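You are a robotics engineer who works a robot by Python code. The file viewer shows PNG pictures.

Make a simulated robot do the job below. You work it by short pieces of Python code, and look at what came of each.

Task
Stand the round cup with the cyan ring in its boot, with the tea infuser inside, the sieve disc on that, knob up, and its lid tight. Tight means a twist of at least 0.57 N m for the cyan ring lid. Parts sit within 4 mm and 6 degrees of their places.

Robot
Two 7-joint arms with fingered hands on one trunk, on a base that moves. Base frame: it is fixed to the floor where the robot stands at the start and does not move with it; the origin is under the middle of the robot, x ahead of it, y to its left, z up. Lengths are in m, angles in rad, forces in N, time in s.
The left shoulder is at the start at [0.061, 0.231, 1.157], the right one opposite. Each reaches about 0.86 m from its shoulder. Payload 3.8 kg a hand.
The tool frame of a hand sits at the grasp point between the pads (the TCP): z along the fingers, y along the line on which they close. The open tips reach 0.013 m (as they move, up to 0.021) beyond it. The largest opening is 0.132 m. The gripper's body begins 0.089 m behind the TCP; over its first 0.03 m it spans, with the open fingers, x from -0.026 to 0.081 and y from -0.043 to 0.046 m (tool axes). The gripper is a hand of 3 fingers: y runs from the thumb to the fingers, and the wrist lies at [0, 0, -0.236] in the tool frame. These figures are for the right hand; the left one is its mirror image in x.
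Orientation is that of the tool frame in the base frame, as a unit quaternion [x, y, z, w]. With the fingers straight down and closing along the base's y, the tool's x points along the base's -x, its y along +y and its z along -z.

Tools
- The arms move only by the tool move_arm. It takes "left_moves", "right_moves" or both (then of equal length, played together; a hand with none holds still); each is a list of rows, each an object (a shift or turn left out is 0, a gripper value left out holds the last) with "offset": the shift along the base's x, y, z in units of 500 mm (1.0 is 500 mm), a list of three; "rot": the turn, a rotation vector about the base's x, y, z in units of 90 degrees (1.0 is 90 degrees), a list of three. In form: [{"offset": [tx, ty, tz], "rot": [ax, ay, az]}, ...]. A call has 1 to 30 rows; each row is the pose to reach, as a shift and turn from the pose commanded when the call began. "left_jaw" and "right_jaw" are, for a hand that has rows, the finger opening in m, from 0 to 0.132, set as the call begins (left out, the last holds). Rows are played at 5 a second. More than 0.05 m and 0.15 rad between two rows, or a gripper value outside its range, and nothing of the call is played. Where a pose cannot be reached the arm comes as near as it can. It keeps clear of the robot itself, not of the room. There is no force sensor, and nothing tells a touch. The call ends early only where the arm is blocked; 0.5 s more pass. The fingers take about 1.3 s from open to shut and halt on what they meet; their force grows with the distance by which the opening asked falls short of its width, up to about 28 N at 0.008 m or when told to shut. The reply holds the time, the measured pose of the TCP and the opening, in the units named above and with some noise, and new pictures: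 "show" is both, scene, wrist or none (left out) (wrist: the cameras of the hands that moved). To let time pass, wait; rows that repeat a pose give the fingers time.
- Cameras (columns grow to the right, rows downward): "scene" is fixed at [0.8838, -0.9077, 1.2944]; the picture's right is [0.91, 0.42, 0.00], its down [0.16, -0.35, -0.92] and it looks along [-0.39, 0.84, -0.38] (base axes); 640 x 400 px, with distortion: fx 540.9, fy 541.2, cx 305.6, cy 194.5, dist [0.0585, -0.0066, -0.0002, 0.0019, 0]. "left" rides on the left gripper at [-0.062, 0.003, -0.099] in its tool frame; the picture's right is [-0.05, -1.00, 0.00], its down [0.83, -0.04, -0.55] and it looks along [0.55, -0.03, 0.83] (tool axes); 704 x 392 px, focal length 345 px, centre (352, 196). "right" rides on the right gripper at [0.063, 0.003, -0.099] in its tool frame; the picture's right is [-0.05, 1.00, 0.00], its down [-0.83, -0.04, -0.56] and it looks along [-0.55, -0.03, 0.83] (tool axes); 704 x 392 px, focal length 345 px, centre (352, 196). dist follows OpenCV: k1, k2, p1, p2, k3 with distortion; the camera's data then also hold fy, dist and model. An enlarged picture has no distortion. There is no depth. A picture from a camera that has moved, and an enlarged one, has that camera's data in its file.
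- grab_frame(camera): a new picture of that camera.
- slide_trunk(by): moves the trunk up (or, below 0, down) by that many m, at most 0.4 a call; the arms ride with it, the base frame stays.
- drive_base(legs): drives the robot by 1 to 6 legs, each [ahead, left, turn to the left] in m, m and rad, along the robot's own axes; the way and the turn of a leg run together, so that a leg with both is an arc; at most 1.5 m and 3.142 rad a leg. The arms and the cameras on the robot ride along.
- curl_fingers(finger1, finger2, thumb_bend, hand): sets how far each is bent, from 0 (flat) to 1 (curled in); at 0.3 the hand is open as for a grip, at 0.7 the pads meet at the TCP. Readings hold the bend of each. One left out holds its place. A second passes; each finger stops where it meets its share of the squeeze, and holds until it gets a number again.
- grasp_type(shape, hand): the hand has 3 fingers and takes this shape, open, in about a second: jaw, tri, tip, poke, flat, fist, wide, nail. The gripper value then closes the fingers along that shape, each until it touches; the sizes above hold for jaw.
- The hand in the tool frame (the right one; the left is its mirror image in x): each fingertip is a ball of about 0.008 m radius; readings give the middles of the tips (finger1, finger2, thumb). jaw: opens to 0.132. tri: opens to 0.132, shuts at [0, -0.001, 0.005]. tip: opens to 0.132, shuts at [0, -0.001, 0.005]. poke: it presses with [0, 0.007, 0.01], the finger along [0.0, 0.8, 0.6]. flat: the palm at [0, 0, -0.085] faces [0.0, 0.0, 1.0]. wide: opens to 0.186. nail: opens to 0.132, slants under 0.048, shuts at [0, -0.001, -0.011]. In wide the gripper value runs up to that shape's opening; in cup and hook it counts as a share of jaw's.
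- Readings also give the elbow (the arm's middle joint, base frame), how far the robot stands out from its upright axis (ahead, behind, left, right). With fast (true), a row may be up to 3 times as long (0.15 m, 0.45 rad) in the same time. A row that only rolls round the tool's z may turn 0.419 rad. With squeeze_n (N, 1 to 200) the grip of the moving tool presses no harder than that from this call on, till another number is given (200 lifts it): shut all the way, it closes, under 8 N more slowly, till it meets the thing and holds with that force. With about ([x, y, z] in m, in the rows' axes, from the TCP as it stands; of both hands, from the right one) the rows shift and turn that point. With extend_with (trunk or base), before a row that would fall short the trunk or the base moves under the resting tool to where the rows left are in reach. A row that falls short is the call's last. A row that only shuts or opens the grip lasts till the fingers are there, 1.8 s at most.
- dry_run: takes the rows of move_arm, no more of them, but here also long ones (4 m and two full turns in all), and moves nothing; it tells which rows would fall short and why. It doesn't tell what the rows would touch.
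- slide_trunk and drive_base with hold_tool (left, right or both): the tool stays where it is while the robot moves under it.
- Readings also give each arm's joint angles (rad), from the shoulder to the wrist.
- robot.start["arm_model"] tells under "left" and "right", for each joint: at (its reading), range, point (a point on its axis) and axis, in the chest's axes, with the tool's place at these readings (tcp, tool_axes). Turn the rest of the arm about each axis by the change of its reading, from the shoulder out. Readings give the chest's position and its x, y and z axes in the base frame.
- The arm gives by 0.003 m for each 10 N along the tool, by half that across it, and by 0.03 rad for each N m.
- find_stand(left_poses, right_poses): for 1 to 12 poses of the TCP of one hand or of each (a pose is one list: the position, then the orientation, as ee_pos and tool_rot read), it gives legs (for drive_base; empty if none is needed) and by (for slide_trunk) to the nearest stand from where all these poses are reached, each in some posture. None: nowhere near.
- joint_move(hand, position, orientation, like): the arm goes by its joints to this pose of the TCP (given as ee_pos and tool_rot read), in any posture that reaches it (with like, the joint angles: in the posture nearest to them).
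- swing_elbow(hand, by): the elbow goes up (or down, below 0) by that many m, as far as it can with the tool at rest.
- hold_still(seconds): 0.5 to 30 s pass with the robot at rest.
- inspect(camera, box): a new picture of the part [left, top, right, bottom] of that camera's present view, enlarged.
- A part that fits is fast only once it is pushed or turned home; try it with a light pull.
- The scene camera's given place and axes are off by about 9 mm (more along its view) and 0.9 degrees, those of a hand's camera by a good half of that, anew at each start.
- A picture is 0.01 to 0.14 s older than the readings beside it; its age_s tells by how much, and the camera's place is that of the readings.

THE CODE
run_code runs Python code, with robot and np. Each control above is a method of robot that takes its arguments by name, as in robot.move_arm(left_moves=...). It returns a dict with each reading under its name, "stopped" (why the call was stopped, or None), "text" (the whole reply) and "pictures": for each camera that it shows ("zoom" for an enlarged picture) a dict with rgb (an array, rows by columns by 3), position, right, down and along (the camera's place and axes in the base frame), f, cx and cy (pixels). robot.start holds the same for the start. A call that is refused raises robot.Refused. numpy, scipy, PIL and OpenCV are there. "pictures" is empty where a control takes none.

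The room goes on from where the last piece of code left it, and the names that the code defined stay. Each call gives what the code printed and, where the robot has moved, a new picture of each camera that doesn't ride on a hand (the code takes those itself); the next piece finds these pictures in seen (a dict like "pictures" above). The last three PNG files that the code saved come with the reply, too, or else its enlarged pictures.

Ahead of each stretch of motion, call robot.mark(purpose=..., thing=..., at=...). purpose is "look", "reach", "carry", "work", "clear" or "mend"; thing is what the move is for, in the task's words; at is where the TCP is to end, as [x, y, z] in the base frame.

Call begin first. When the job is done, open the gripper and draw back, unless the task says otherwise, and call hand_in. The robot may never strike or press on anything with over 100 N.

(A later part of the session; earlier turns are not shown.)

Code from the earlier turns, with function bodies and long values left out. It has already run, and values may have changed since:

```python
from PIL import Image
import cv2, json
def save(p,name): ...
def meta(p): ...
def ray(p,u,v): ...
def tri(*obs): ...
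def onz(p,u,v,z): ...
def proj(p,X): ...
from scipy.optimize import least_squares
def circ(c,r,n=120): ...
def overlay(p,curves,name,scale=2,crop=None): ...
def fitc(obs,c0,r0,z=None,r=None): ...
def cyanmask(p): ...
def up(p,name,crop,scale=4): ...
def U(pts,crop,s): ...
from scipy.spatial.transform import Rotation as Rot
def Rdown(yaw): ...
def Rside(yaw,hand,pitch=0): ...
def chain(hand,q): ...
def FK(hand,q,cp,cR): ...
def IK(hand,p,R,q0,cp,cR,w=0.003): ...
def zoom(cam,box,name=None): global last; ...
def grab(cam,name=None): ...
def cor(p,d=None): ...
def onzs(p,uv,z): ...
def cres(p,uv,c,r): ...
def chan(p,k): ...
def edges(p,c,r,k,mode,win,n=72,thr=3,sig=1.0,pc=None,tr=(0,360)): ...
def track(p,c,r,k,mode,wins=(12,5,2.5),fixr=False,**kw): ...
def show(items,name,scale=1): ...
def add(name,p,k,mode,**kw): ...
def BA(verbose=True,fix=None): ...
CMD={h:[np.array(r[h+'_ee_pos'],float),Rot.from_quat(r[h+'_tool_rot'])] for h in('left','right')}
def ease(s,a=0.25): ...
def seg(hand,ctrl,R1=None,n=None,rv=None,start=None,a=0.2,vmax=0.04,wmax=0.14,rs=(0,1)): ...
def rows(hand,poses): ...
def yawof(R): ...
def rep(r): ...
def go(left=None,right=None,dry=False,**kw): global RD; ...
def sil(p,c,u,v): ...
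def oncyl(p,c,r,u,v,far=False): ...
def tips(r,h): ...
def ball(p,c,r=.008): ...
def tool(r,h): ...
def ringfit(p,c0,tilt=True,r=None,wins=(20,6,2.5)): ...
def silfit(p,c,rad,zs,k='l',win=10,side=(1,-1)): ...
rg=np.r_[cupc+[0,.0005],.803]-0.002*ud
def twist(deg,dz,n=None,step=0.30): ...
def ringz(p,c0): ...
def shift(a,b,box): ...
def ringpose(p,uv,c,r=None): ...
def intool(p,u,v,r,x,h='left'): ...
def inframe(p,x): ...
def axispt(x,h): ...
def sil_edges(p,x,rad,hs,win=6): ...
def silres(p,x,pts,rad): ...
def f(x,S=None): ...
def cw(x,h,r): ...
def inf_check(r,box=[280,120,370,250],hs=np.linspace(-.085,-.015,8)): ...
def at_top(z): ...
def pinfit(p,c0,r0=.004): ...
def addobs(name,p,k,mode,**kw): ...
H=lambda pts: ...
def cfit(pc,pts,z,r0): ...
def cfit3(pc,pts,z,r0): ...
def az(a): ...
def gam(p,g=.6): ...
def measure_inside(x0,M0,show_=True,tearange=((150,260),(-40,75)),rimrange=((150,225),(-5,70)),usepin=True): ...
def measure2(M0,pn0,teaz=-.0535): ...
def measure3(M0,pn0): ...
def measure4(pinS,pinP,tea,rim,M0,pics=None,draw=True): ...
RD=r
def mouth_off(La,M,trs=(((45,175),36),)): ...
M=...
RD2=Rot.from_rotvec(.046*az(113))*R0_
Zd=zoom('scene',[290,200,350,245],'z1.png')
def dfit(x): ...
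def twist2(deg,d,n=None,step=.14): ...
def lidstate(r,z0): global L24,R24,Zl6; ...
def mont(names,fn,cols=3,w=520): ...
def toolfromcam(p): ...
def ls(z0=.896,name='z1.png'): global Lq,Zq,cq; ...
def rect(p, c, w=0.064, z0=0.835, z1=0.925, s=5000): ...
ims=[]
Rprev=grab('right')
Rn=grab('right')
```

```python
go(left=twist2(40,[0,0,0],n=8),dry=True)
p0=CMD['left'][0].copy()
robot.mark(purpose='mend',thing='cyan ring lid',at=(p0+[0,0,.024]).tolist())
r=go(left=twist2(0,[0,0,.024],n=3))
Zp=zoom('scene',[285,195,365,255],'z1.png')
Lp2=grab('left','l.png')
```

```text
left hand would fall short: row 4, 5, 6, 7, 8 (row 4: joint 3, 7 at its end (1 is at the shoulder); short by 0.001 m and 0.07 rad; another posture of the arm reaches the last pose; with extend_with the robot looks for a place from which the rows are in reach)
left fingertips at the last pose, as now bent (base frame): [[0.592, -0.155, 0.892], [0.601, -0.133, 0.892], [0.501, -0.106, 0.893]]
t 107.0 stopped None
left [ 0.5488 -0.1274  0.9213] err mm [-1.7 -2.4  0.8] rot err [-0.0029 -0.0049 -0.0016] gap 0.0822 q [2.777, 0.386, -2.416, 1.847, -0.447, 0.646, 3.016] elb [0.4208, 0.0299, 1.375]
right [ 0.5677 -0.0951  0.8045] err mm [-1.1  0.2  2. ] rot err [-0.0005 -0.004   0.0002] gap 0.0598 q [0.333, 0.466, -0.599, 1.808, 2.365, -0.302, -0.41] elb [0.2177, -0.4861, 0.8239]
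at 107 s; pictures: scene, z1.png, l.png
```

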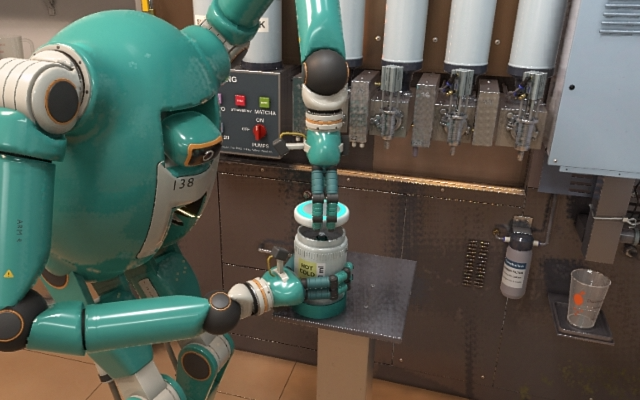

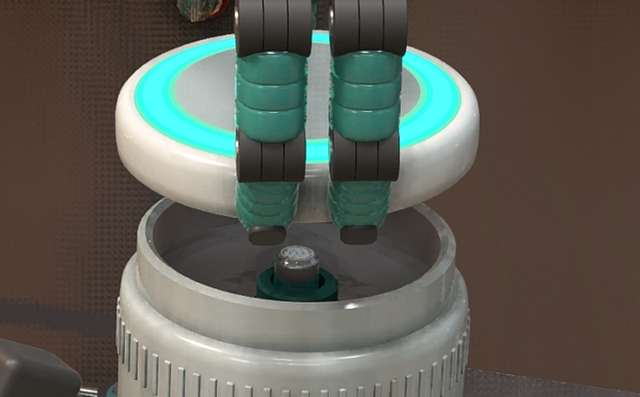

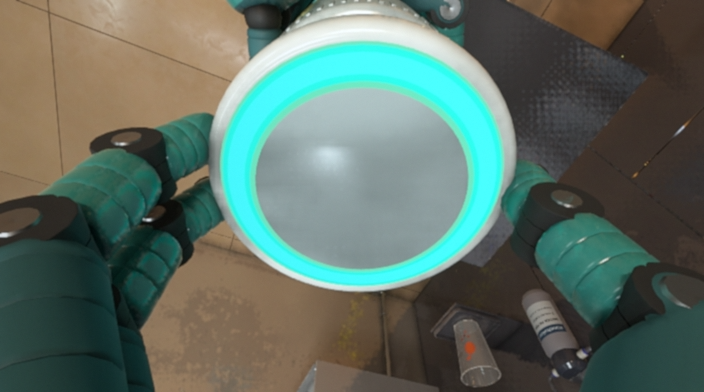

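```python
Zp=zoom('scene',[292,212,352,250],'z1.png')
Mn=np.array([.5500,-.1245,.8815])
print('neck');silfit(Zp,Mn,0.0426,[0.879,0.877,0.875],win=14)
print('body');silfit(Zp,Mn,0.047,[0.864,0.862],win=14)
overlay(cor(Zp),[circ(Mn,.0426),circ(Mn,.0383),circ(np.r_[Mn[:2],.8755],.006,30),circ(np.r_[Mn[:2],.866],.011,30)],'o1.png',2)
print(M,[ (k,globals()[k]) for k in ('pinc','pn','knobS','knobL','discL','xd')])
Mo=np.array([.5473,-.130,.8815])
overlay(cor(Zd),[circ(Mo,.0426),circ(Mo,.0383),circ(np.r_[Mo[:2],.8755],.006,30),circ(np.r_[Mo[:2],.866],.011,30)],'o2.png',2)
```

```text
neck
z 0.879 right/left r [0.0421, 0.043] shift right mm -0.45 along [0.9218 0.3877]
z 0.877 right/left r [0.0422, 0.0434] shift right mm -0.6 along [0.9218 0.3877]
z 0.875 right/left r [0.0427, 0.0449] shift right mm -1.1 along [0.9218 0.3877]
body
z 0.864 right/left r [0.0462, 0.0477] shift right mm -0.75 along [0.9218 0.3877]
z 0.862 right/left r [0.0467, 0.0484] shift right mm -0.85 along [0.9218 0.3877]
[ 0.5473 -0.1301  0.8815] [('pinc', array([ 0.5458, -0.129 ,  0.8753])), ('pn', array([ 0.5438, -0.1286,  0.8755])), ('knobS', [(261, 179), (366, 176), (313, 156), (313, 200)]), ('knobL', [(304.0, 202.5), (316.0, 176.0), (347.5, 165.0), (380.0, 177.5), (391.5, 202.5), (381.0, 231.0), (357.5, 243.5), (312.5, 227.5)]), ('discL', [(222.0, 135.0), (230.0, 102.5), (484.0, 155.0), (479.0, 120.0), (477.5, 192.5), (350.0, 277.0), (320.0, 273.5), (390.0, 271.0)]), ('xd', array([ 0.5464, -0.1293,  0.8471,  0.0065,  0.004 ]))]
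at 107 s; pictures: z1.png, o1.png, o2.png
```

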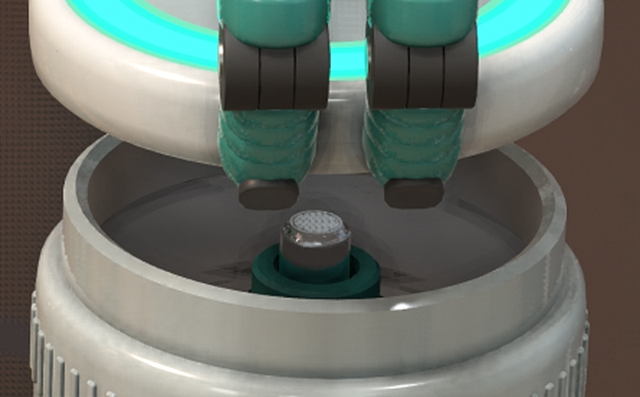

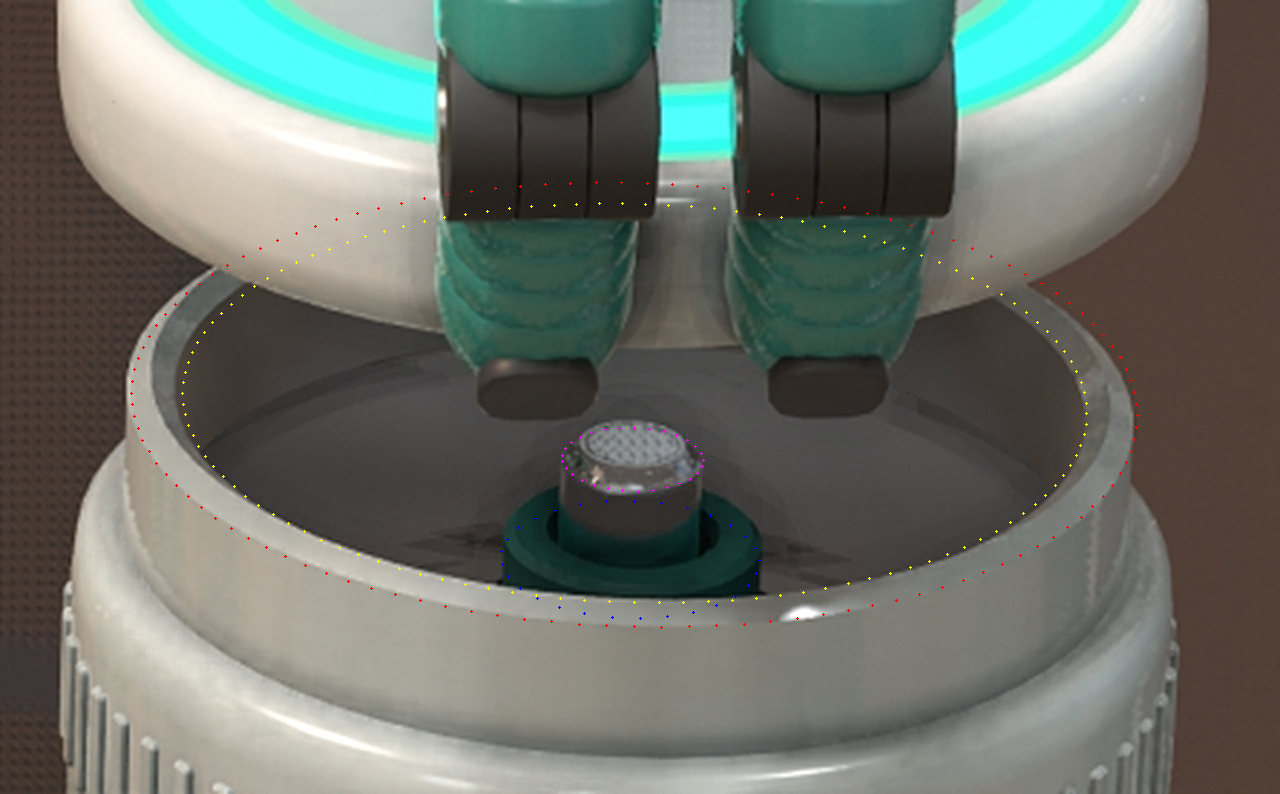

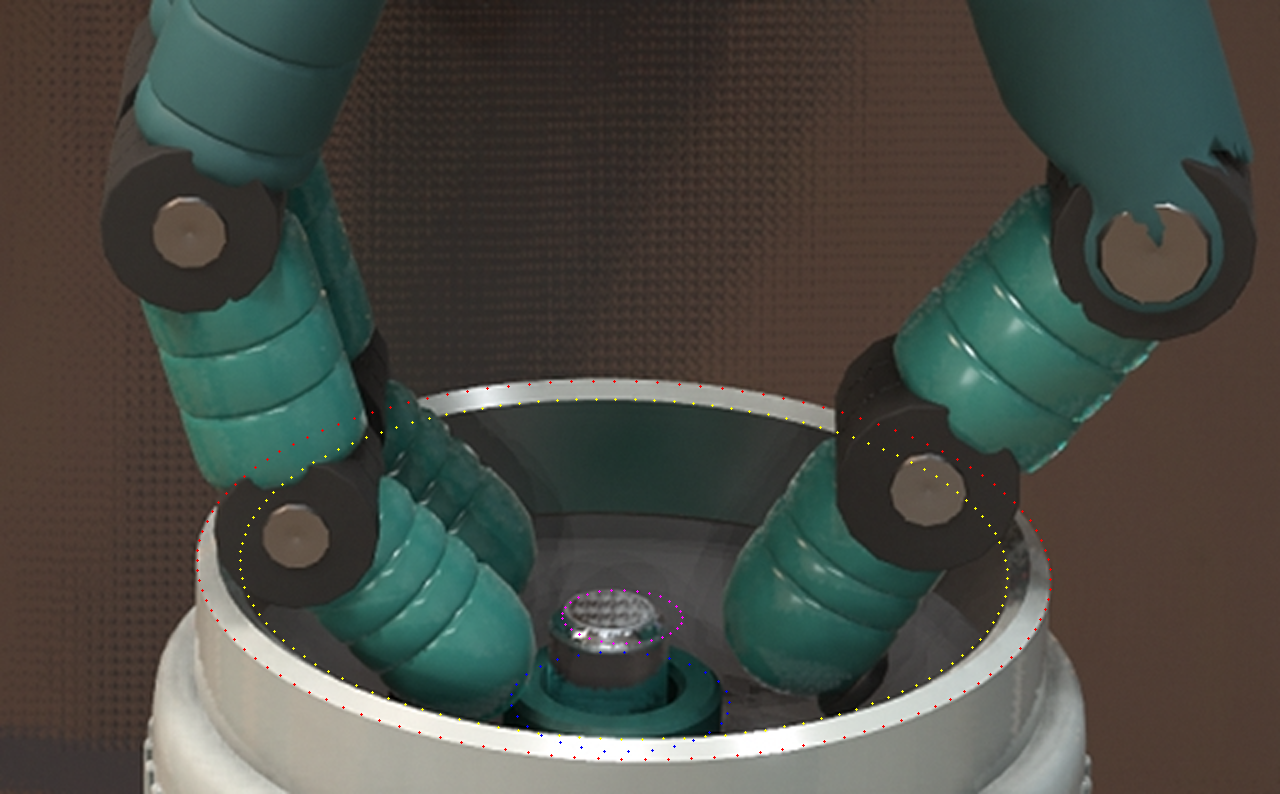

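```python
def rimpin(p,M0):
    pc=cor(p);Mx=M0.copy()
    for w in(6,3):
        uvm=edges(p,Mx,.0383,'l','rise',w,thr=3,tr=(225,360),n=60)
        s=least_squares(lambda x:cres(pc,uvm,np.r_[x,Mx[2]],.0383)*p['f'],Mx[:2],x_scale=1e-3,loss='cauchy');Mx=np.r_[s.x,Mx[2]]
    print('rim',Mx.round(4),len(uvm),np.sqrt(np.mean(s.fun**2)).round(2))
    # rectify on plane z=.8755 around axis, axes: right(az23), away(az113)
    a=np.arange(-.016,.016,1/20000);A,B=np.meshgrid(a,-a)
    X=np.r_[Mx[:2],.8755]+A.reshape(-1,1)*np.array([.9218,.3877,0])+B.reshape(-1,1)*np.array([-.3877,.9218,0])
    uv=proj(pc,X).astype(np.float32)
    im=np.ascontiguousarray(cv2.remap(np.asarray(p['rgb']).astype(np.uint8),uv[:,0].reshape(A.shape),uv[:,1].reshape(A.shape),cv2.INTER_CUBIC))
    cv2.line(im,(320,0),(320,640),(255,0,0),1);cv2.line(im,(0,320),(640,320),(255,0,0),1)
    return Mx,im
Ma,i1=rimpin(Zd,Mo);Mb_,i2=rimpin(Zp,Mn)
Image.fromarray(np.hstack([i1,i2])).save('m1.png')
```

```text
rim [ 0.5478 -0.13    0.8815] 53 0.93
rim [ 0.5507 -0.1238  0.8815] 51 1.01
at 107 s; pictures: m1.png
```

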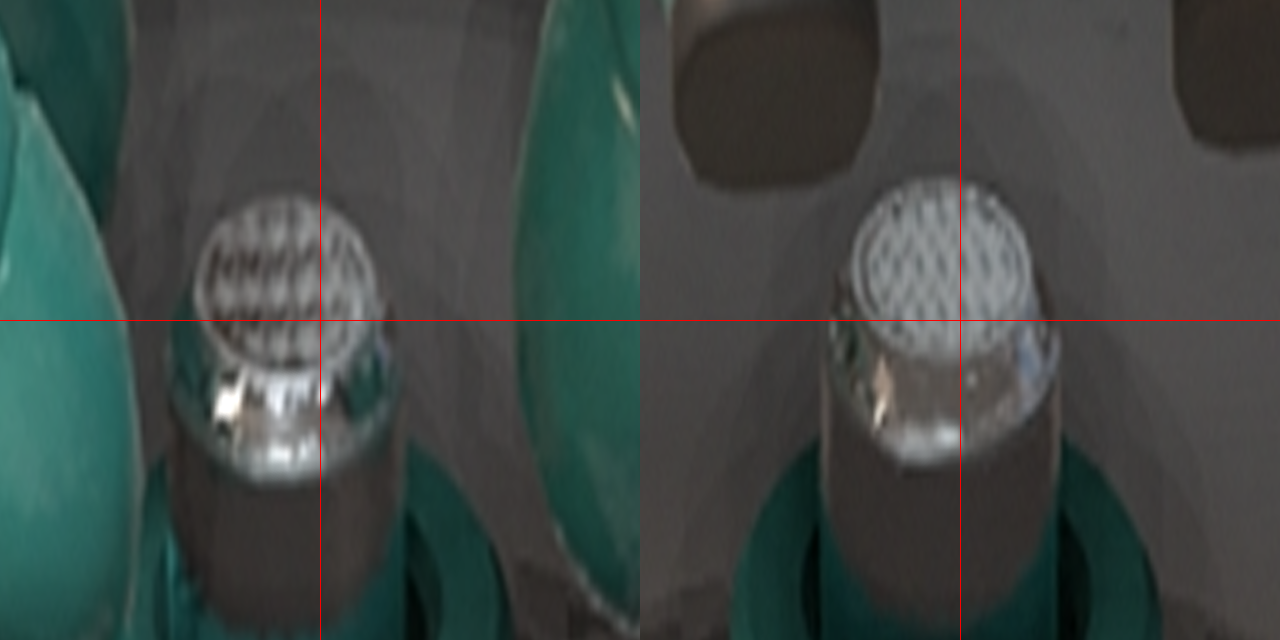

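```python
ls(name='z1.png')
Mn=np.array([.5496,-.1247,.8815])
print('lid');silfit(Zq,Mn,0.048,[cq[2]-.006,cq[2]-.008],win=16)
print('neck');silfit(Zq,Mn,0.0426,[0.879,0.877],win=14)
LZ=zoom('left',[270,0,450,100]);g=np.clip((np.asarray(LZ['rgb'])/255.)**0.7*255,0,255);LZg=dict(LZ);LZg['rgb']=g
cbb=Mn[:2]+[-.0008,.0003]
overlay(cor(LZg),[circ(cq,0.0426,400),circ(cq-[0,0,.008],.048,400),circ(np.r_[cbb,.860],.047,400),circ(np.r_[cbb,.844],.047,400),circ(np.r_[cbb,.8815],.0426,400)],'o1.png',2)
```

```text
lid [ 0.5495 -0.1258  0.9252] in tool [-0.5 -0.5 -4.9] tilt [ 0.1 -0.9] 0.14
scene (array([-0.0012,  0.9231]), 26)
lid
z 0.9192326193248186 right/left r [0.0472, 0.0485] shift right mm -0.65 along [0.9216 0.3881]
z 0.9172326193248186 right/left r [0.0472, 0.0486] shift right mm -0.7 along [0.9216 0.3881]
neck
z 0.879 right/left r [0.0425, 0.0426] shift right mm -0.05 along [0.9216 0.3881]
z 0.877 right/left r [0.0424, 0.0431] shift right mm -0.35 along [0.9216 0.3881]
at 107 s; pictures: z1.png, o1.png
```

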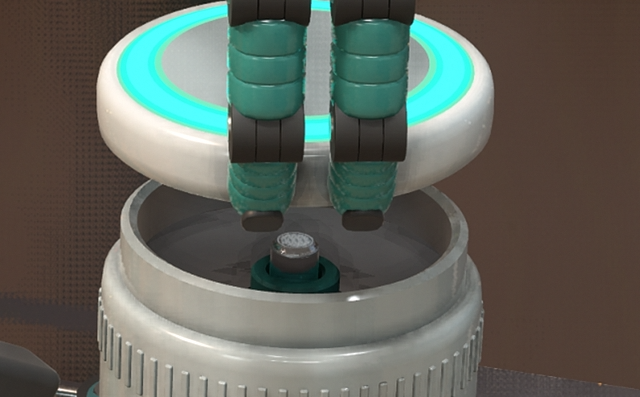

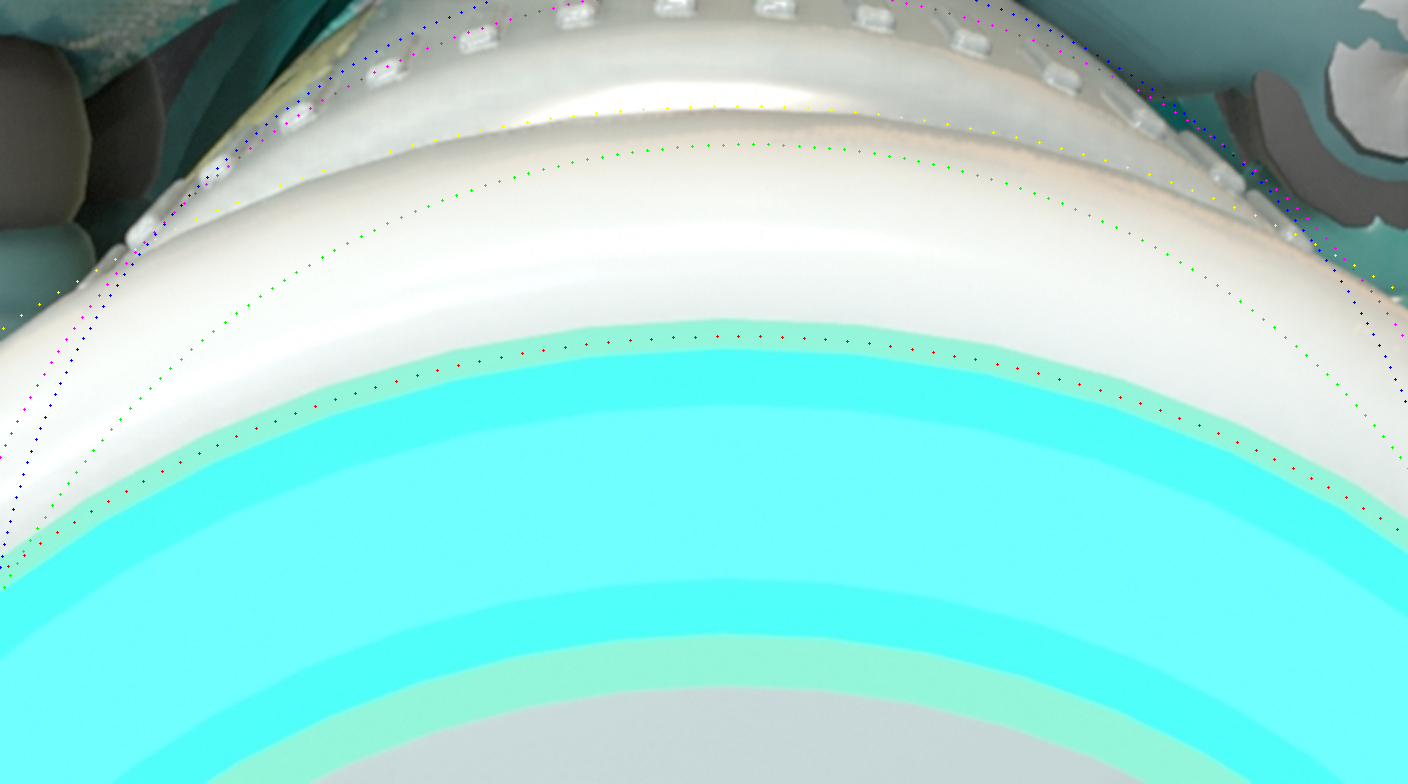

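```python
pl=np.array([0.5503,-0.1256,0.8960])
robot.mark(purpose='carry',thing='cyan ring lid',at=[0.5503,-0.1256,0.8895])
r=go(left=twist2(0,pl-CMD['left'][0],n=3))
def relfit(Mn=np.array([.5496,-.1247,.8815])):
    # lid against cup: scene (sideways) and left camera (both ways)
    ls()
    print('lid');silfit(Zq,Mn,0.048,[cq[2]-.007],win=16)
    print('body');silfit(Zq,Mn,0.047,[0.864,0.862],win=14)
    LZ=zoom('left',[270,0,450,100]);g=np.clip((np.asarray(LZ['rgb'])/255.)**0.7*255,0,255);LZ['rgb']=g
    LZ['position']=Lq['position']
    overlay(cor(LZ),[circ(cq,0.0426,400),circ(cq-[0,0,.008],.048,400)]+[circ(np.r_[cq[:2],z],.047,400) for z in(.860,.844,.82)],'o1.png',2,crop=(0,0,704,220))
relfit()
```

```text
t 108.1 stopped None
left [ 0.5511 -0.1265  0.8981] err mm [ 0.8 -0.9  2.1] rot err [-0.0034 -0.0029 -0.0016] gap 0.0822 q [2.737, 0.346, -2.433, 1.841, -0.454, 0.592, 3.025] elb [0.4315, 0.0229, 1.3639]
right [ 0.5677 -0.095   0.8045] err mm [-1.1  0.3  2. ] rot err [ 0.0014 -0.0044 -0.0017] gap 0.0604 q [0.333, 0.466, -0.599, 1.808, 2.365, -0.302, -0.41] elb [0.2177, -0.4861, 0.8239]
lid [ 0.551  -0.1258  0.9022] in tool [-0.4 -0.5 -4.9] tilt [-0.1 -0.6] 0.13
scene (array([-0.001 ,  0.8998]), 32)
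lid
z 0.8952150546788402 right/left r [0.0476, 0.0482] shift right mm -0.3 along [0.9216 0.3881]
body
z 0.864 right/left r [0.0468, 0.0472] shift right mm -0.2 along [0.9216 0.3881]
z 0.862 right/left r [0.0471, 0.0477] shift right mm -0.3 along [0.9216 0.3881]
at 108 s; pictures: scene, z1.png, o1.png
```

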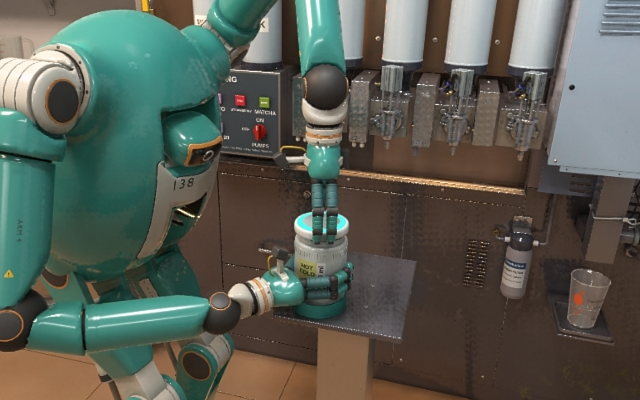

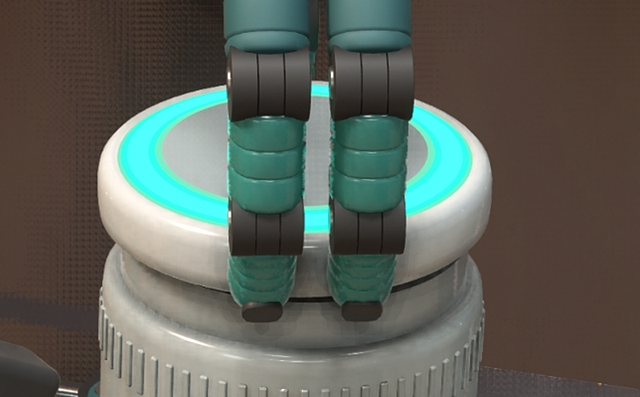

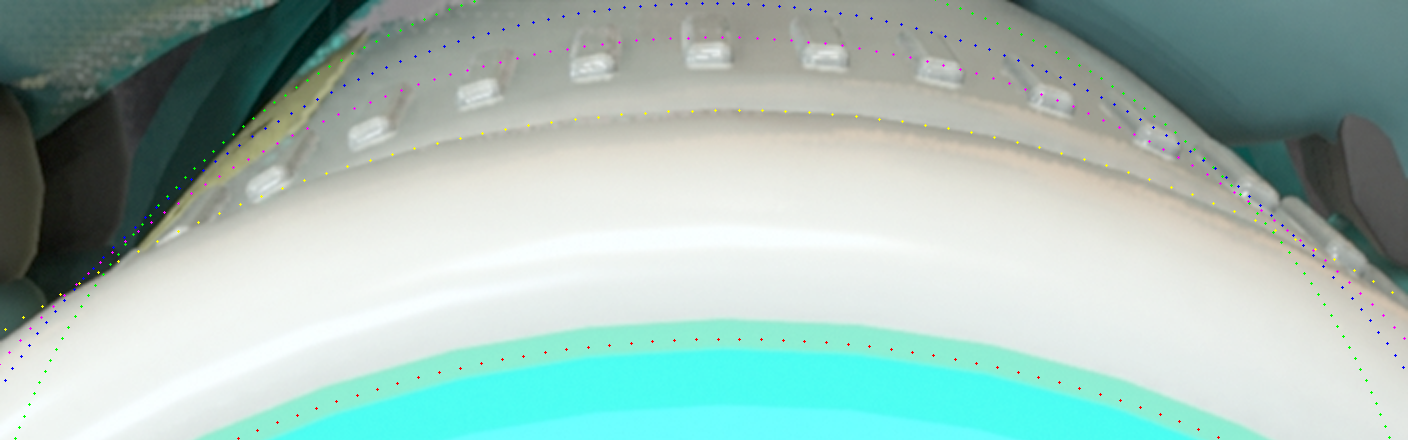

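```python
pl=np.array([0.5499,-0.1247,0.8885]);R1_=CMD['left'][1]
robot.mark(purpose='carry',thing='cyan ring lid',at=pl.tolist())
r=go(left=[(np.r_[pl[:2],.894],R1_),(np.r_[pl[:2],.891],R1_),(pl,R1_)])
relfit()
Rprev=grab('right')
```

```text
t 109.1 stopped None
left [ 0.5479 -0.1258  0.8893] err mm [-2.  -1.1  0.8] rot err [-0.0015 -0.0024 -0.0016] gap 0.0822 q [2.724, 0.333, -2.44, 1.845, -0.457, 0.571, 3.026] elb [0.4337, 0.0193, 1.3607]
right [ 0.5676 -0.095   0.8044] err mm [-1.2  0.3  1.9] rot err [ 0.0021 -0.0058  0.0014] gap 0.0604 q [0.333, 0.466, -0.599, 1.808, 2.365, -0.302, -0.41] elb [0.2177, -0.4861, 0.8239]
lid [ 0.5506 -0.1248  0.8939] in tool [-0.4 -0.4 -4.9] tilt [ 0.1 -0.7] 0.16
scene (array([-0.001 ,  0.8931]), 31)
lid
z 0.886926046247017 right/left r [0.0474, 0.0484] shift right mm -0.5 along [0.9216 0.3881]
body
z 0.864 right/left r [0.0466, 0.0473] shift right mm -0.35 along [0.9216 0.3881]
z 0.862 right/left r [0.0471, 0.0479] shift right mm -0.4 along [0.9216 0.3881]
at 109 s; pictures: scene, z1.png, o1.png
```

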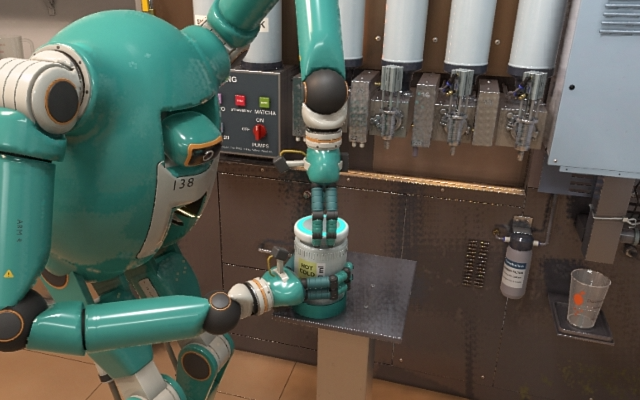

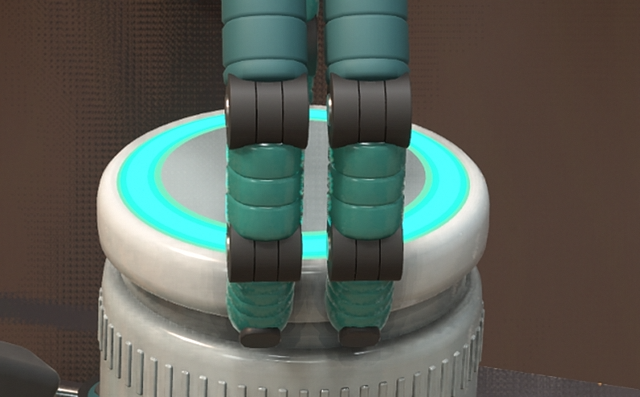

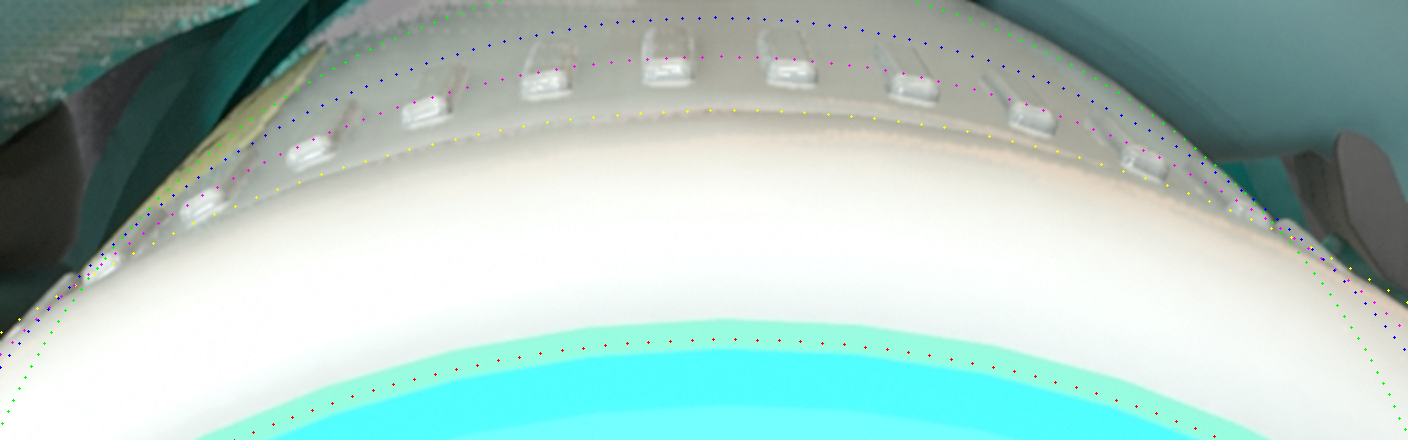

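```python
pl=np.array([0.5499,-0.1248,0.8845])
robot.mark(purpose='carry',thing='cyan ring lid',at=pl.tolist())
r=go(left=[(np.r_[pl[:2],.8865],R1_),(pl,R1_)])
relfit()
```

```text
t 109.7 stopped None
left [ 0.5494 -0.1254  0.8834] err mm [-0.5 -0.6 -1.1] rot err [ 0.0005 -0.0019 -0.0041] gap 0.0821 q [2.717, 0.325, -2.443, 1.841, -0.457, 0.564, 3.028] elb [0.4334, 0.0164, 1.3563]
right [ 0.5676 -0.0953  0.8043] err mm [-1.2  0.   1.8] rot err [ 0.0014 -0.0044 -0.0017] gap 0.0604 q [0.332, 0.466, -0.597, 1.808, 2.365, -0.304, -0.412] elb [0.2148, -0.485, 0.8242]
lid [ 0.5501 -0.126   0.8892] in tool [-0.4 -0.5 -4.9] tilt [ 0.2 -0.6] 0.12
scene (array([-0.0012,  0.8889]), 29)
lid
z 0.8821947272234588 right/left r [0.0473, 0.0485] shift right mm -0.6 along [0.9216 0.3881]
body
z 0.864 right/left r [0.0463, 0.0475] shift right mm -0.6 along [0.9216 0.3881]
z 0.862 right/left r [0.0467, 0.0482] shift right mm -0.75 along [0.9216 0.3881]
at 110 s; pictures: scene, z1.png, o1.png
```

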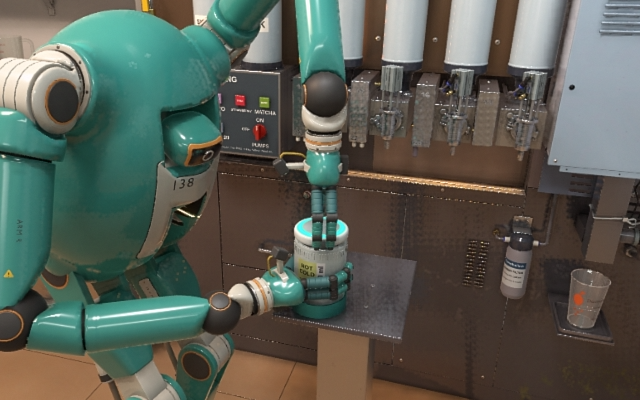

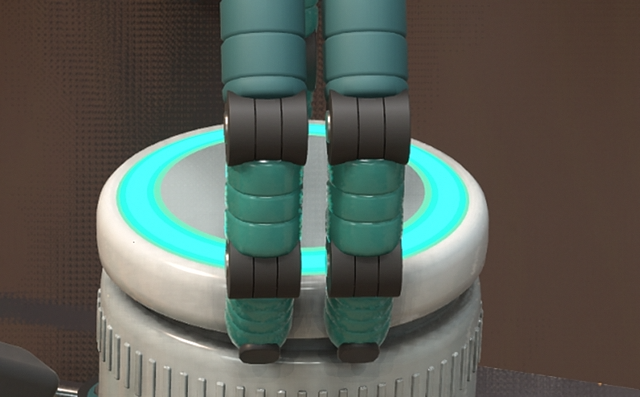

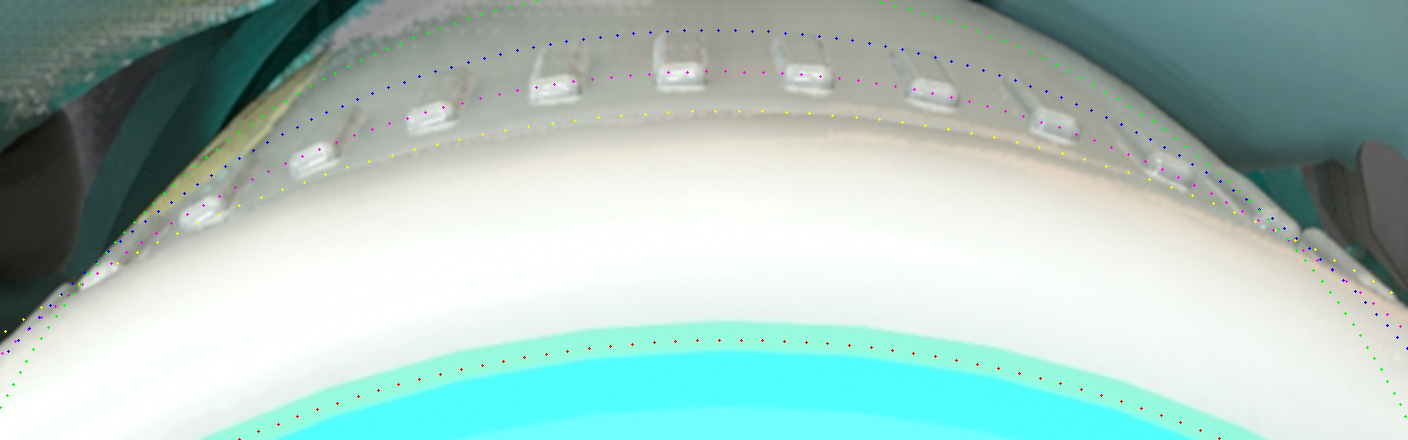

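```python
print(r['text'])
print(RD2['left_finger_gap'] if isinstance(RD2,dict) else RD2, rg if not isinstance(rg,dict) else rg['left_finger_gap'])
for k in('r0','r1','rpre'):
    v=globals()[k]
    if isinstance(v,dict): print(k,v.get('t'),v.get('left_finger_gap'),v.get('left_fingertips'))
Zt=zoom('scene',[300,205,345,245],'z1.png')
Lt=grab('left','l.png')
```

```text
t: 109.7
left_ee_pos: [0.5494, -0.1254, 0.8834]
left_tool_rot: [0.971, 0.24, 0.001, 0.0]
left_finger_gap: 0.0821
left_shape: jaw
left_bend: [0.45, 0.45, 0.45]
left_fingertips: [[-0.0125, 0.0492, 0.0056], [0.0115, 0.0495, 0.005], [0.0003, -0.0527, 0.0041]]
left_joint angles: [2.717, 0.325, -2.443, 1.841, -0.457, 0.564, 3.028]
left_elbow: [0.4334, 0.0164, 1.3563]
right_ee_pos: [0.5676, -0.0953, 0.8043]
right_tool_rot: [0.597, 0.318, 0.641, -0.363]
right_finger_gap: 0.0604
right_shape: jaw
right_bend: [0.55, 0.55, 0.5]
right_fingertips: [[0.0118, 0.0342, 0.0042], [-0.0116, 0.034, 0.0029], [0.0001, -0.0424, 0.0038]]
right_joint angles: [0.332, 0.466, -0.597, 1.808, 2.365, -0.304, -0.412]
right_elbow: [0.2148, -0.485, 0.8242]
left joints allow a turn about the tool's z of: [6.283, -0.175]
trunk travel left (down, up): [-0.427, 0.055]
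robot x, y, heading: [0.1352, -0.1169, -0.001]
stands out: [0.475, 0.28, 0.303, 0.441]
chest position: [0.1597, -0.1194, 1.1307]
chest axes: [[0.942, -0.0008, -0.3356], [0.0009, 1.0, 0.0001], [0.3356, -0.0004, 0.942]]
Rotation.from_matrix(array([[ 0.3907, -0.9195, -0.0423],
                            [-0.9205, -0.3903, -0.018 ],
                            [ 0.    ,  0.046 , -0.9989]])) [ 0.5518 -0.1201  0.803 ]
at 110 s; pictures: z1.png, l.png
```

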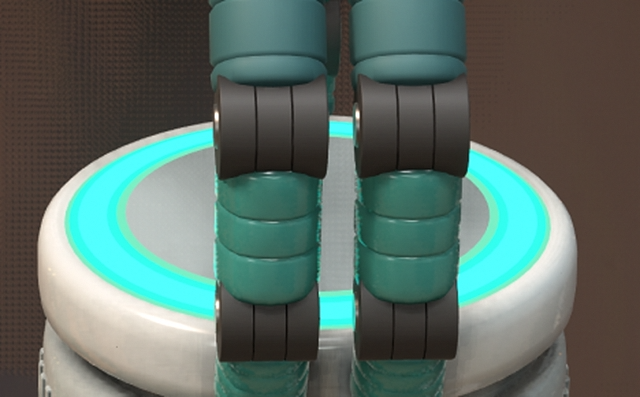

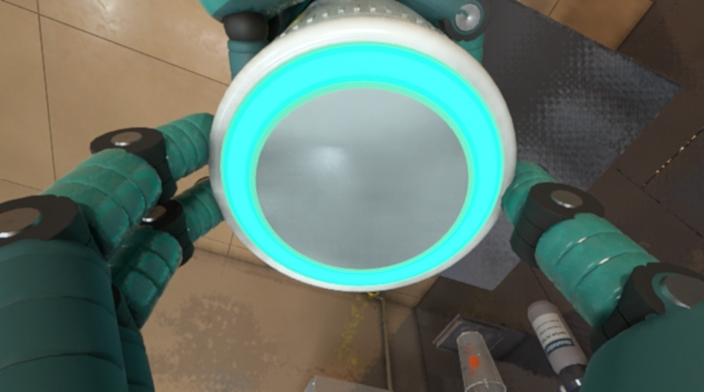

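```python
pl=np.array([0.5499,-0.1246,0.8815])
robot.mark(purpose='carry',thing='cyan ring lid',at=pl.tolist())
r=go(left=[(pl,R1_)])
relfit()
```

```text
t 110.1 stopped None
left [ 0.5497 -0.1254  0.8831] err mm [-0.2 -0.8  1.6] rot err [-0.0015 -0.0024 -0.0041] gap 0.0819 q [2.714, 0.325, -2.443, 1.838, -0.457, 0.565, 3.026] elb [0.437, 0.0165, 1.3579]
right [ 0.5676 -0.0953  0.8043] err mm [-1.2  0.   1.8] rot err [ 0.0046 -0.0044  0.0015] gap 0.0605 q [0.332, 0.464, -0.595, 1.805, 2.367, -0.307, -0.412] elb [0.2111, -0.4854, 0.8246]
lid [ 0.5504 -0.1259  0.8892] in tool [-0.3 -0.6 -5.2] tilt [-0.5  0.7] 0.2
scene (array([-0.0008,  0.8887]), 36)
lid
z 0.8821780857574291 right/left r [0.0475, 0.0484] shift right mm -0.45 along [0.9216 0.3881]
body
z 0.864 right/left r [0.0461, 0.0476] shift right mm -0.75 along [0.9216 0.3881]
z 0.862 right/left r [0.0467, 0.0482] shift right mm -0.75 along [0.9216 0.3881]
at 110 s; pictures: scene, z1.png, o1.png
```

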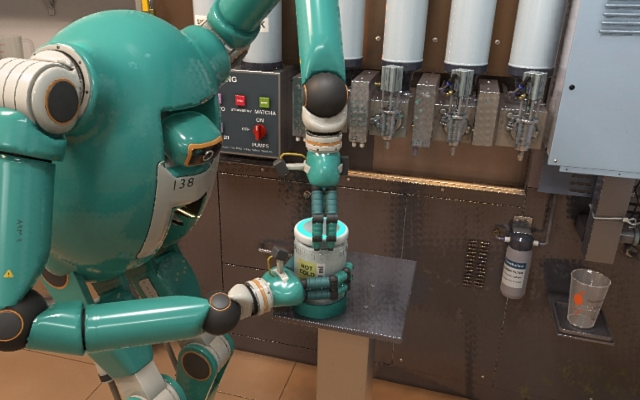

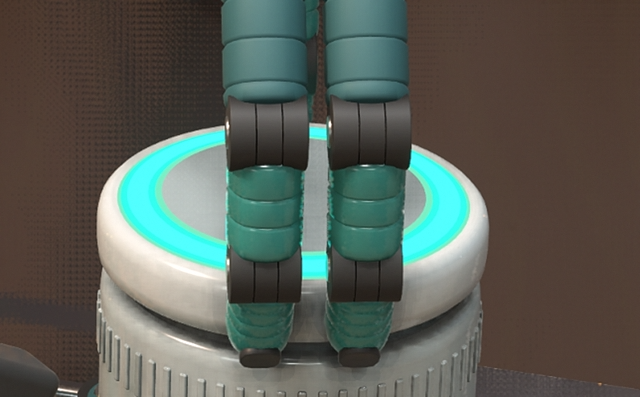

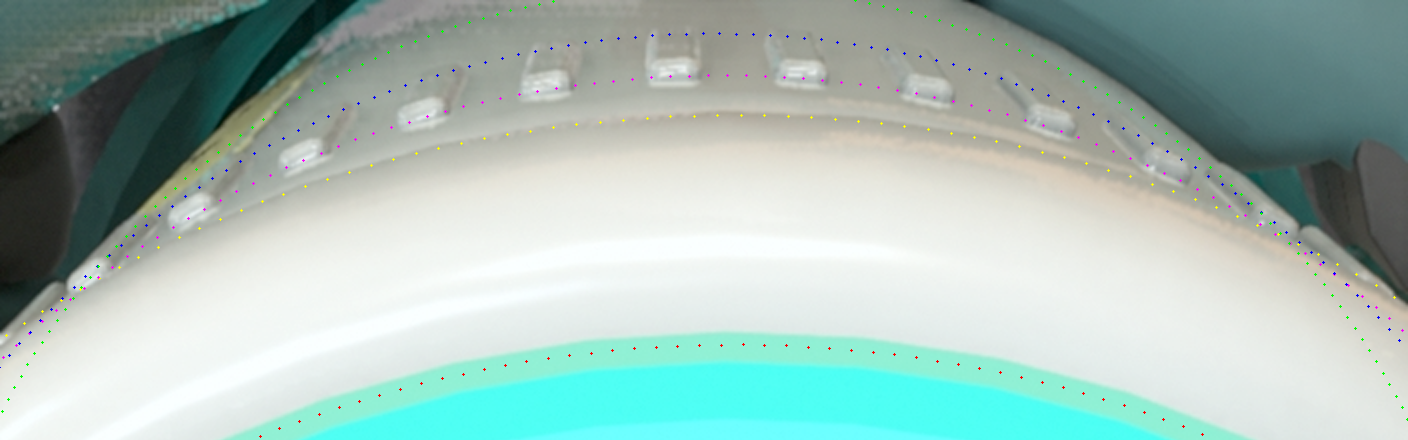

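```python
OFF=np.array([-.0004,-.0006,0])
def twist3(deg,dz=0,n=None,step=.25,dxy=(0,0)):
    p0,R0_=CMD['left'];n=n or max(2,int(np.ceil(abs(np.radians(deg))/step/.8)));C=p0+R0_.apply(OFF);o=[]
    for s in ease(np.arange(1,n+1)/n,.2):
        Rk=Rot.from_euler('z',deg*s,degrees=True)*R0_;o.append((C+np.r_[dxy,dz]*s-Rk.apply(OFF),Rk))
    return o
def chk():
    global Rprev
    ls();Rn=grab('right')
    a=cv2.cvtColor(np.asarray(Rprev['rgb']).astype(np.uint8),cv2.COLOR_RGB2GRAY);b=cv2.cvtColor(np.asarray(Rn['rgb']).astype(np.uint8),cv2.COLOR_RGB2GRAY)
    m=cv2.matchTemplate(b,a[190:360,290:520],cv2.TM_CCOEFF_NORMED);_,mx,_,loc=cv2.minMaxLoc(m)
    print('label shift px',loc[0]-290,loc[1]-190,round(mx,2),'yaw',round(yawof(tool(RD,'left')[1]),1))
    return Rn
robot.mark(purpose='work',thing='cyan ring lid',at=CMD['left'][0].tolist())
r=go(left=twist3(-20,0,n=3))
Rn=chk()
```

```text
t 111.2 stopped None
left [ 0.5488 -0.1254  0.8849] err mm [-0.9 -0.6  3.4] rot err [0.004  0.0003 0.0085] gap 0.0815 q [2.681, 0.365, -2.395, 1.84, -0.578, 0.593, 2.786] elb [0.442, 0.0285, 1.3514]
right [ 0.5679 -0.0956  0.8029] err mm [-0.9 -0.3  0.4] rot err [ 0.0041 -0.0062 -0.003 ] gap 0.0605 q [0.33, 0.463, -0.593, 1.805, 2.365, -0.305, -0.415] elb [0.2123, -0.4855, 0.8236]
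lid [ 0.5499 -0.1254  0.8896] in tool [-0.6 -0.7 -5.3] tilt [0. 0.] 0.21
scene (array([-0.0012,  0.8879]), 45)
label shift px -1 6 0.98 yaw -171.5
at 111 s; pictures: scene, z1.png
```

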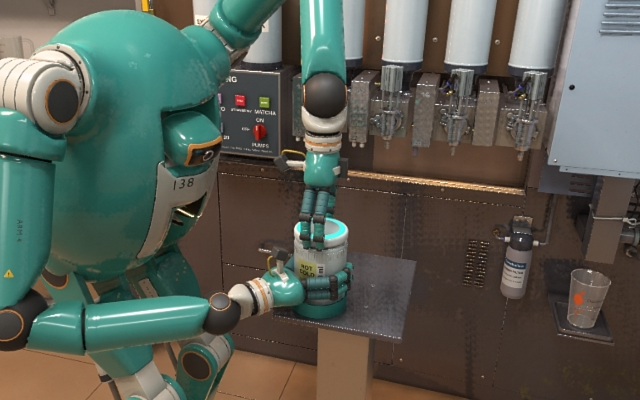

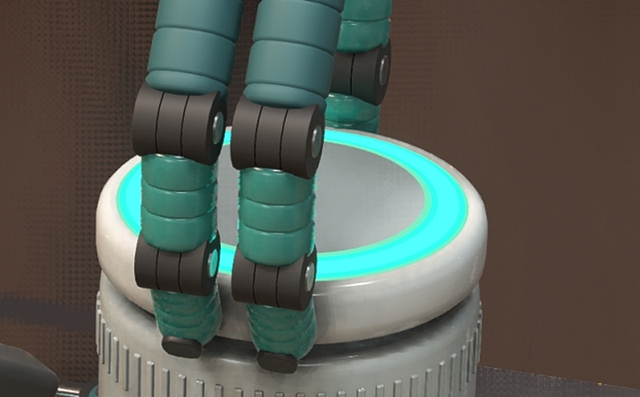

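```python
robot.mark(purpose='work',thing='cyan ring lid',at=CMD['left'][0].tolist())
r=go(left=twist3(-60,-.0002))
Rn=chk()
```

```text
t 112.8 stopped None
left [ 0.5489 -0.1253  0.8842] err mm [-0.1 -0.4  2.9] rot err [ 0.0018 -0.0053 -0.0036] gap 0.0815 q [2.55, 0.49, -2.222, 1.852, -0.906, 0.723, 1.974] elb [0.4708, 0.0687, 1.3284]
right [ 0.5679 -0.0954  0.8028] err mm [-0.9 -0.1  0.3] rot err [ 0.0034 -0.0049 -0.0036] gap 0.0605 q [0.33, 0.463, -0.595, 1.806, 2.365, -0.304, -0.414] elb [0.2123, -0.4855, 0.8236]
lid [ 0.5498 -0.1245  0.8891] in tool [-0.6 -0.7 -5.1] tilt [-0.1 -0. ] 0.22
scene (array([-0.0013,  0.8873]), 70)
label shift px -1 6 0.98 yaw 127.8
at 113 s; pictures: scene, z1.png
```

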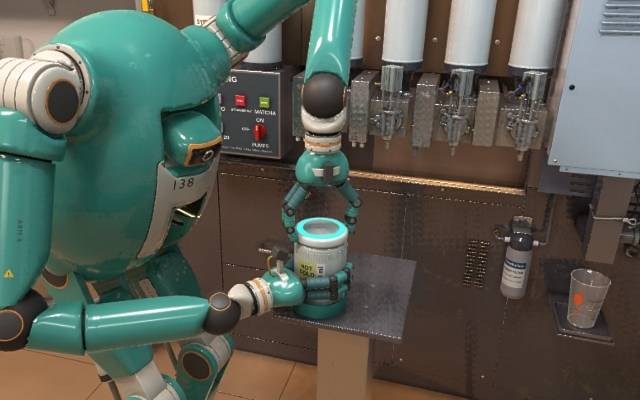

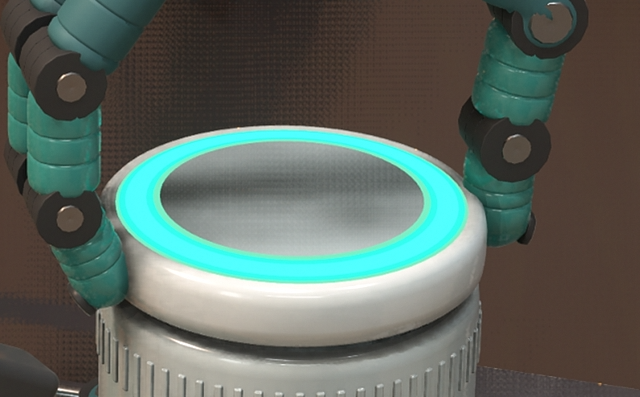

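```python
robot.mark(purpose='work',thing='cyan ring lid',at=(CMD['left'][0]+[0,0,-.0005]).tolist())
r=go(left=twist3(-150,-.0005,step=.28))
Rn=chk();print([l for l in r['text'].split('\n') if 'allow' in l])
```

```text
t 115.4 stopped None
left [ 0.5488 -0.1255  0.8821] err mm [-0.3 -1.9  1.3] rot err [-0.0043 -0.0012  0.0017] gap 0.0815 q [2.25, 0.653, -1.85, 1.864, -1.285, 1.049, -0.422] elb [0.5116, 0.1371, 1.2584]
right [ 0.5678 -0.0953  0.8041] err mm [-1.   0.   1.6] rot err [ 0.0014 -0.0044 -0.0017] gap 0.0609 q [0.332, 0.464, -0.599, 1.812, 2.363, -0.298, -0.41] elb [0.2134, -0.4854, 0.8218]
lid [ 0.5495 -0.1252  0.8866] in tool [-0.5 -0.7 -5. ] tilt [0.  0.1] 0.18
scene (array([-0.0015,  0.886 ]), 54)
label shift px -1 6 0.98 yaw -21.9
["left joints allow a turn about the tool's z of: [2.618, -4.189]"]
at 115 s; pictures: scene, z1.png
```

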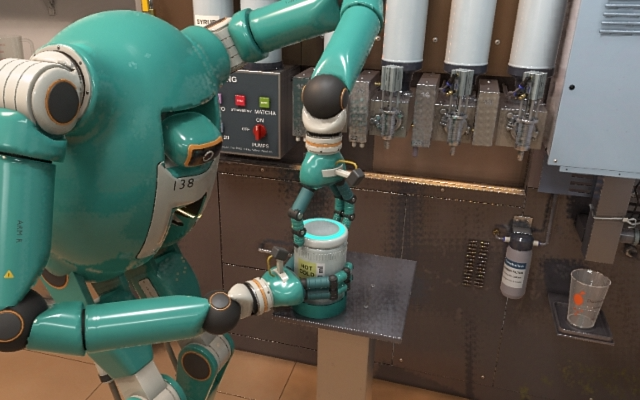

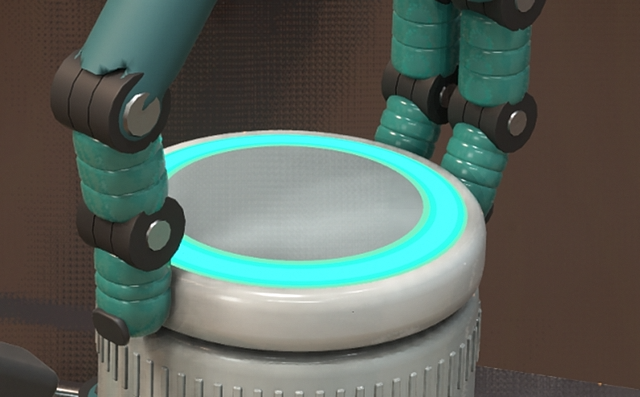

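```python
def tq(r):
    return float((tool(r,'left')[1]*CMD['left'][1].inv()).as_rotvec()[2])
robot.mark(purpose='work',thing='cyan ring lid',at=(CMD['left'][0]+[0,0,-.0005]).tolist())
for d in(25,18,18,18):
    r=go(left=twist3(-d,-.0001,n=2))
    print('twist N m',round(tq(r)/.03,2))
    if tq(r)>.009 or r['stopped']:break
Rn=chk();print([l for l in r['text'].split('\n') if 'allow' in l])
```

```text
t 116.2 stopped None
left [ 0.5484 -0.1251  0.8819] err mm [-1.  -1.5  1.2] rot err [-0.0018  0.0008  0.0058] gap 0.0815 q [2.225, 0.661, -1.817, 1.868, -1.309, 1.082, -0.84] elb [0.5106, 0.1435, 1.25]
right [ 0.5678 -0.0952  0.804 ] err mm [-1.   0.1  1.5] rot err [-0.001  -0.0055 -0.0081] gap 0.0609 q [0.332, 0.466, -0.6, 1.82, 2.36, -0.286, -0.41] elb [0.2158, -0.4842, 0.8219]
twist N m 0.19
t 116.9 stopped None
left [ 0.5493 -0.1234  0.8817] err mm [-0.3  0.2  1.1] rot err [0.0011 0.0017 0.0289] gap 0.0814 q [2.196, 0.665, -1.782, 1.861, -1.326, 1.115, -1.133] elb [0.5127, 0.1454, 1.244]
right [ 0.5685 -0.0955  0.8037] err mm [-0.3 -0.2  1.2] rot err [-0.0022 -0.0024 -0.0245] gap 0.0609 q [0.325, 0.459, -0.6, 1.826, 2.356, -0.267, -0.414] elb [0.212, -0.482, 0.8214]
twist N m 0.96
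lid [ 0.5497 -0.1242  0.886 ] in tool [-1.1 -0.7 -4.9] tilt [-0.3  0.1] 0.27
scene (array([-0.0011,  0.8855]), 70)
label shift px -5 11 0.97 yaw -63.3
["left joints allow a turn about the tool's z of: [1.745, -4.887]"]
at 117 s; pictures: scene, z1.png
```

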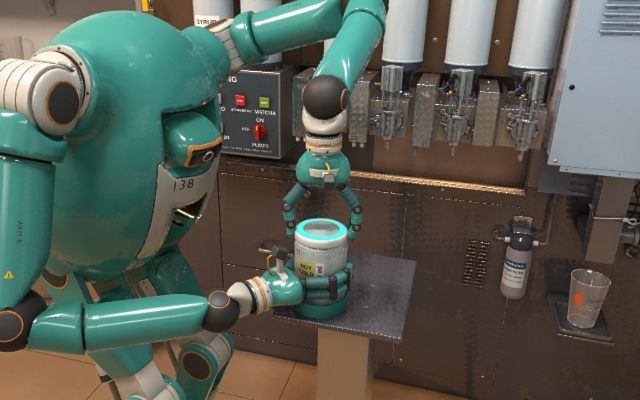

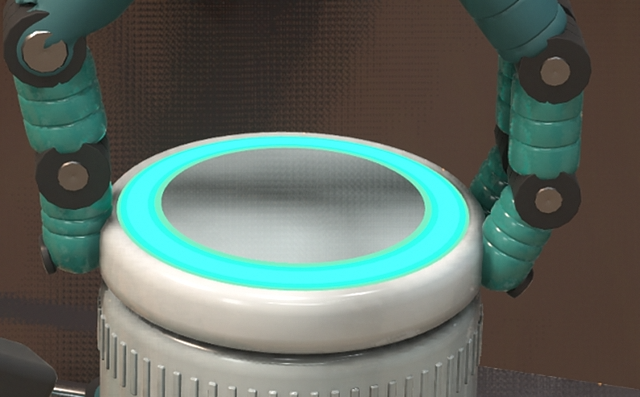

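```python
robot.mark(purpose='work',thing='cyan ring lid',at=CMD['left'][0].tolist())
r=go(left=twist3(-3.5,0,n=1))
print('twist N m',round(tq(r)/.03,2))
Rn=chk()
Z=zoom('scene',[240,185,400,345],'z.png')
```

```text
t 117.7 stopped None
left [ 0.5497 -0.1256  0.881 ] err mm [ 0.  -1.9  0.4] rot err [-0.0005  0.0028  0.0046] gap 0.0817 q [2.18, 0.663, -1.777, 1.855, -1.332, 1.117, -1.22] elb [0.5122, 0.1466, 1.2408]
right [ 0.5692 -0.0964  0.804 ] err mm [ 0.4 -1.1  1.5] rot err [-0.0008 -0.0014 -0.032 ] gap 0.061 q [0.318, 0.45, -0.595, 1.817, 2.36, -0.271, -0.424] elb [0.2097, -0.4828, 0.8231]
twist N m 0.15
lid [ 0.55   -0.125   0.8854] in tool [-1.4 -0.7 -4.7] tilt [-0.4  0.2] 0.25
scene (array([-0.0009,  0.8862]), 69)
label shift px -6 11 0.97 yaw -68.2
at 118 s; pictures: scene, z1.png, z.png
```

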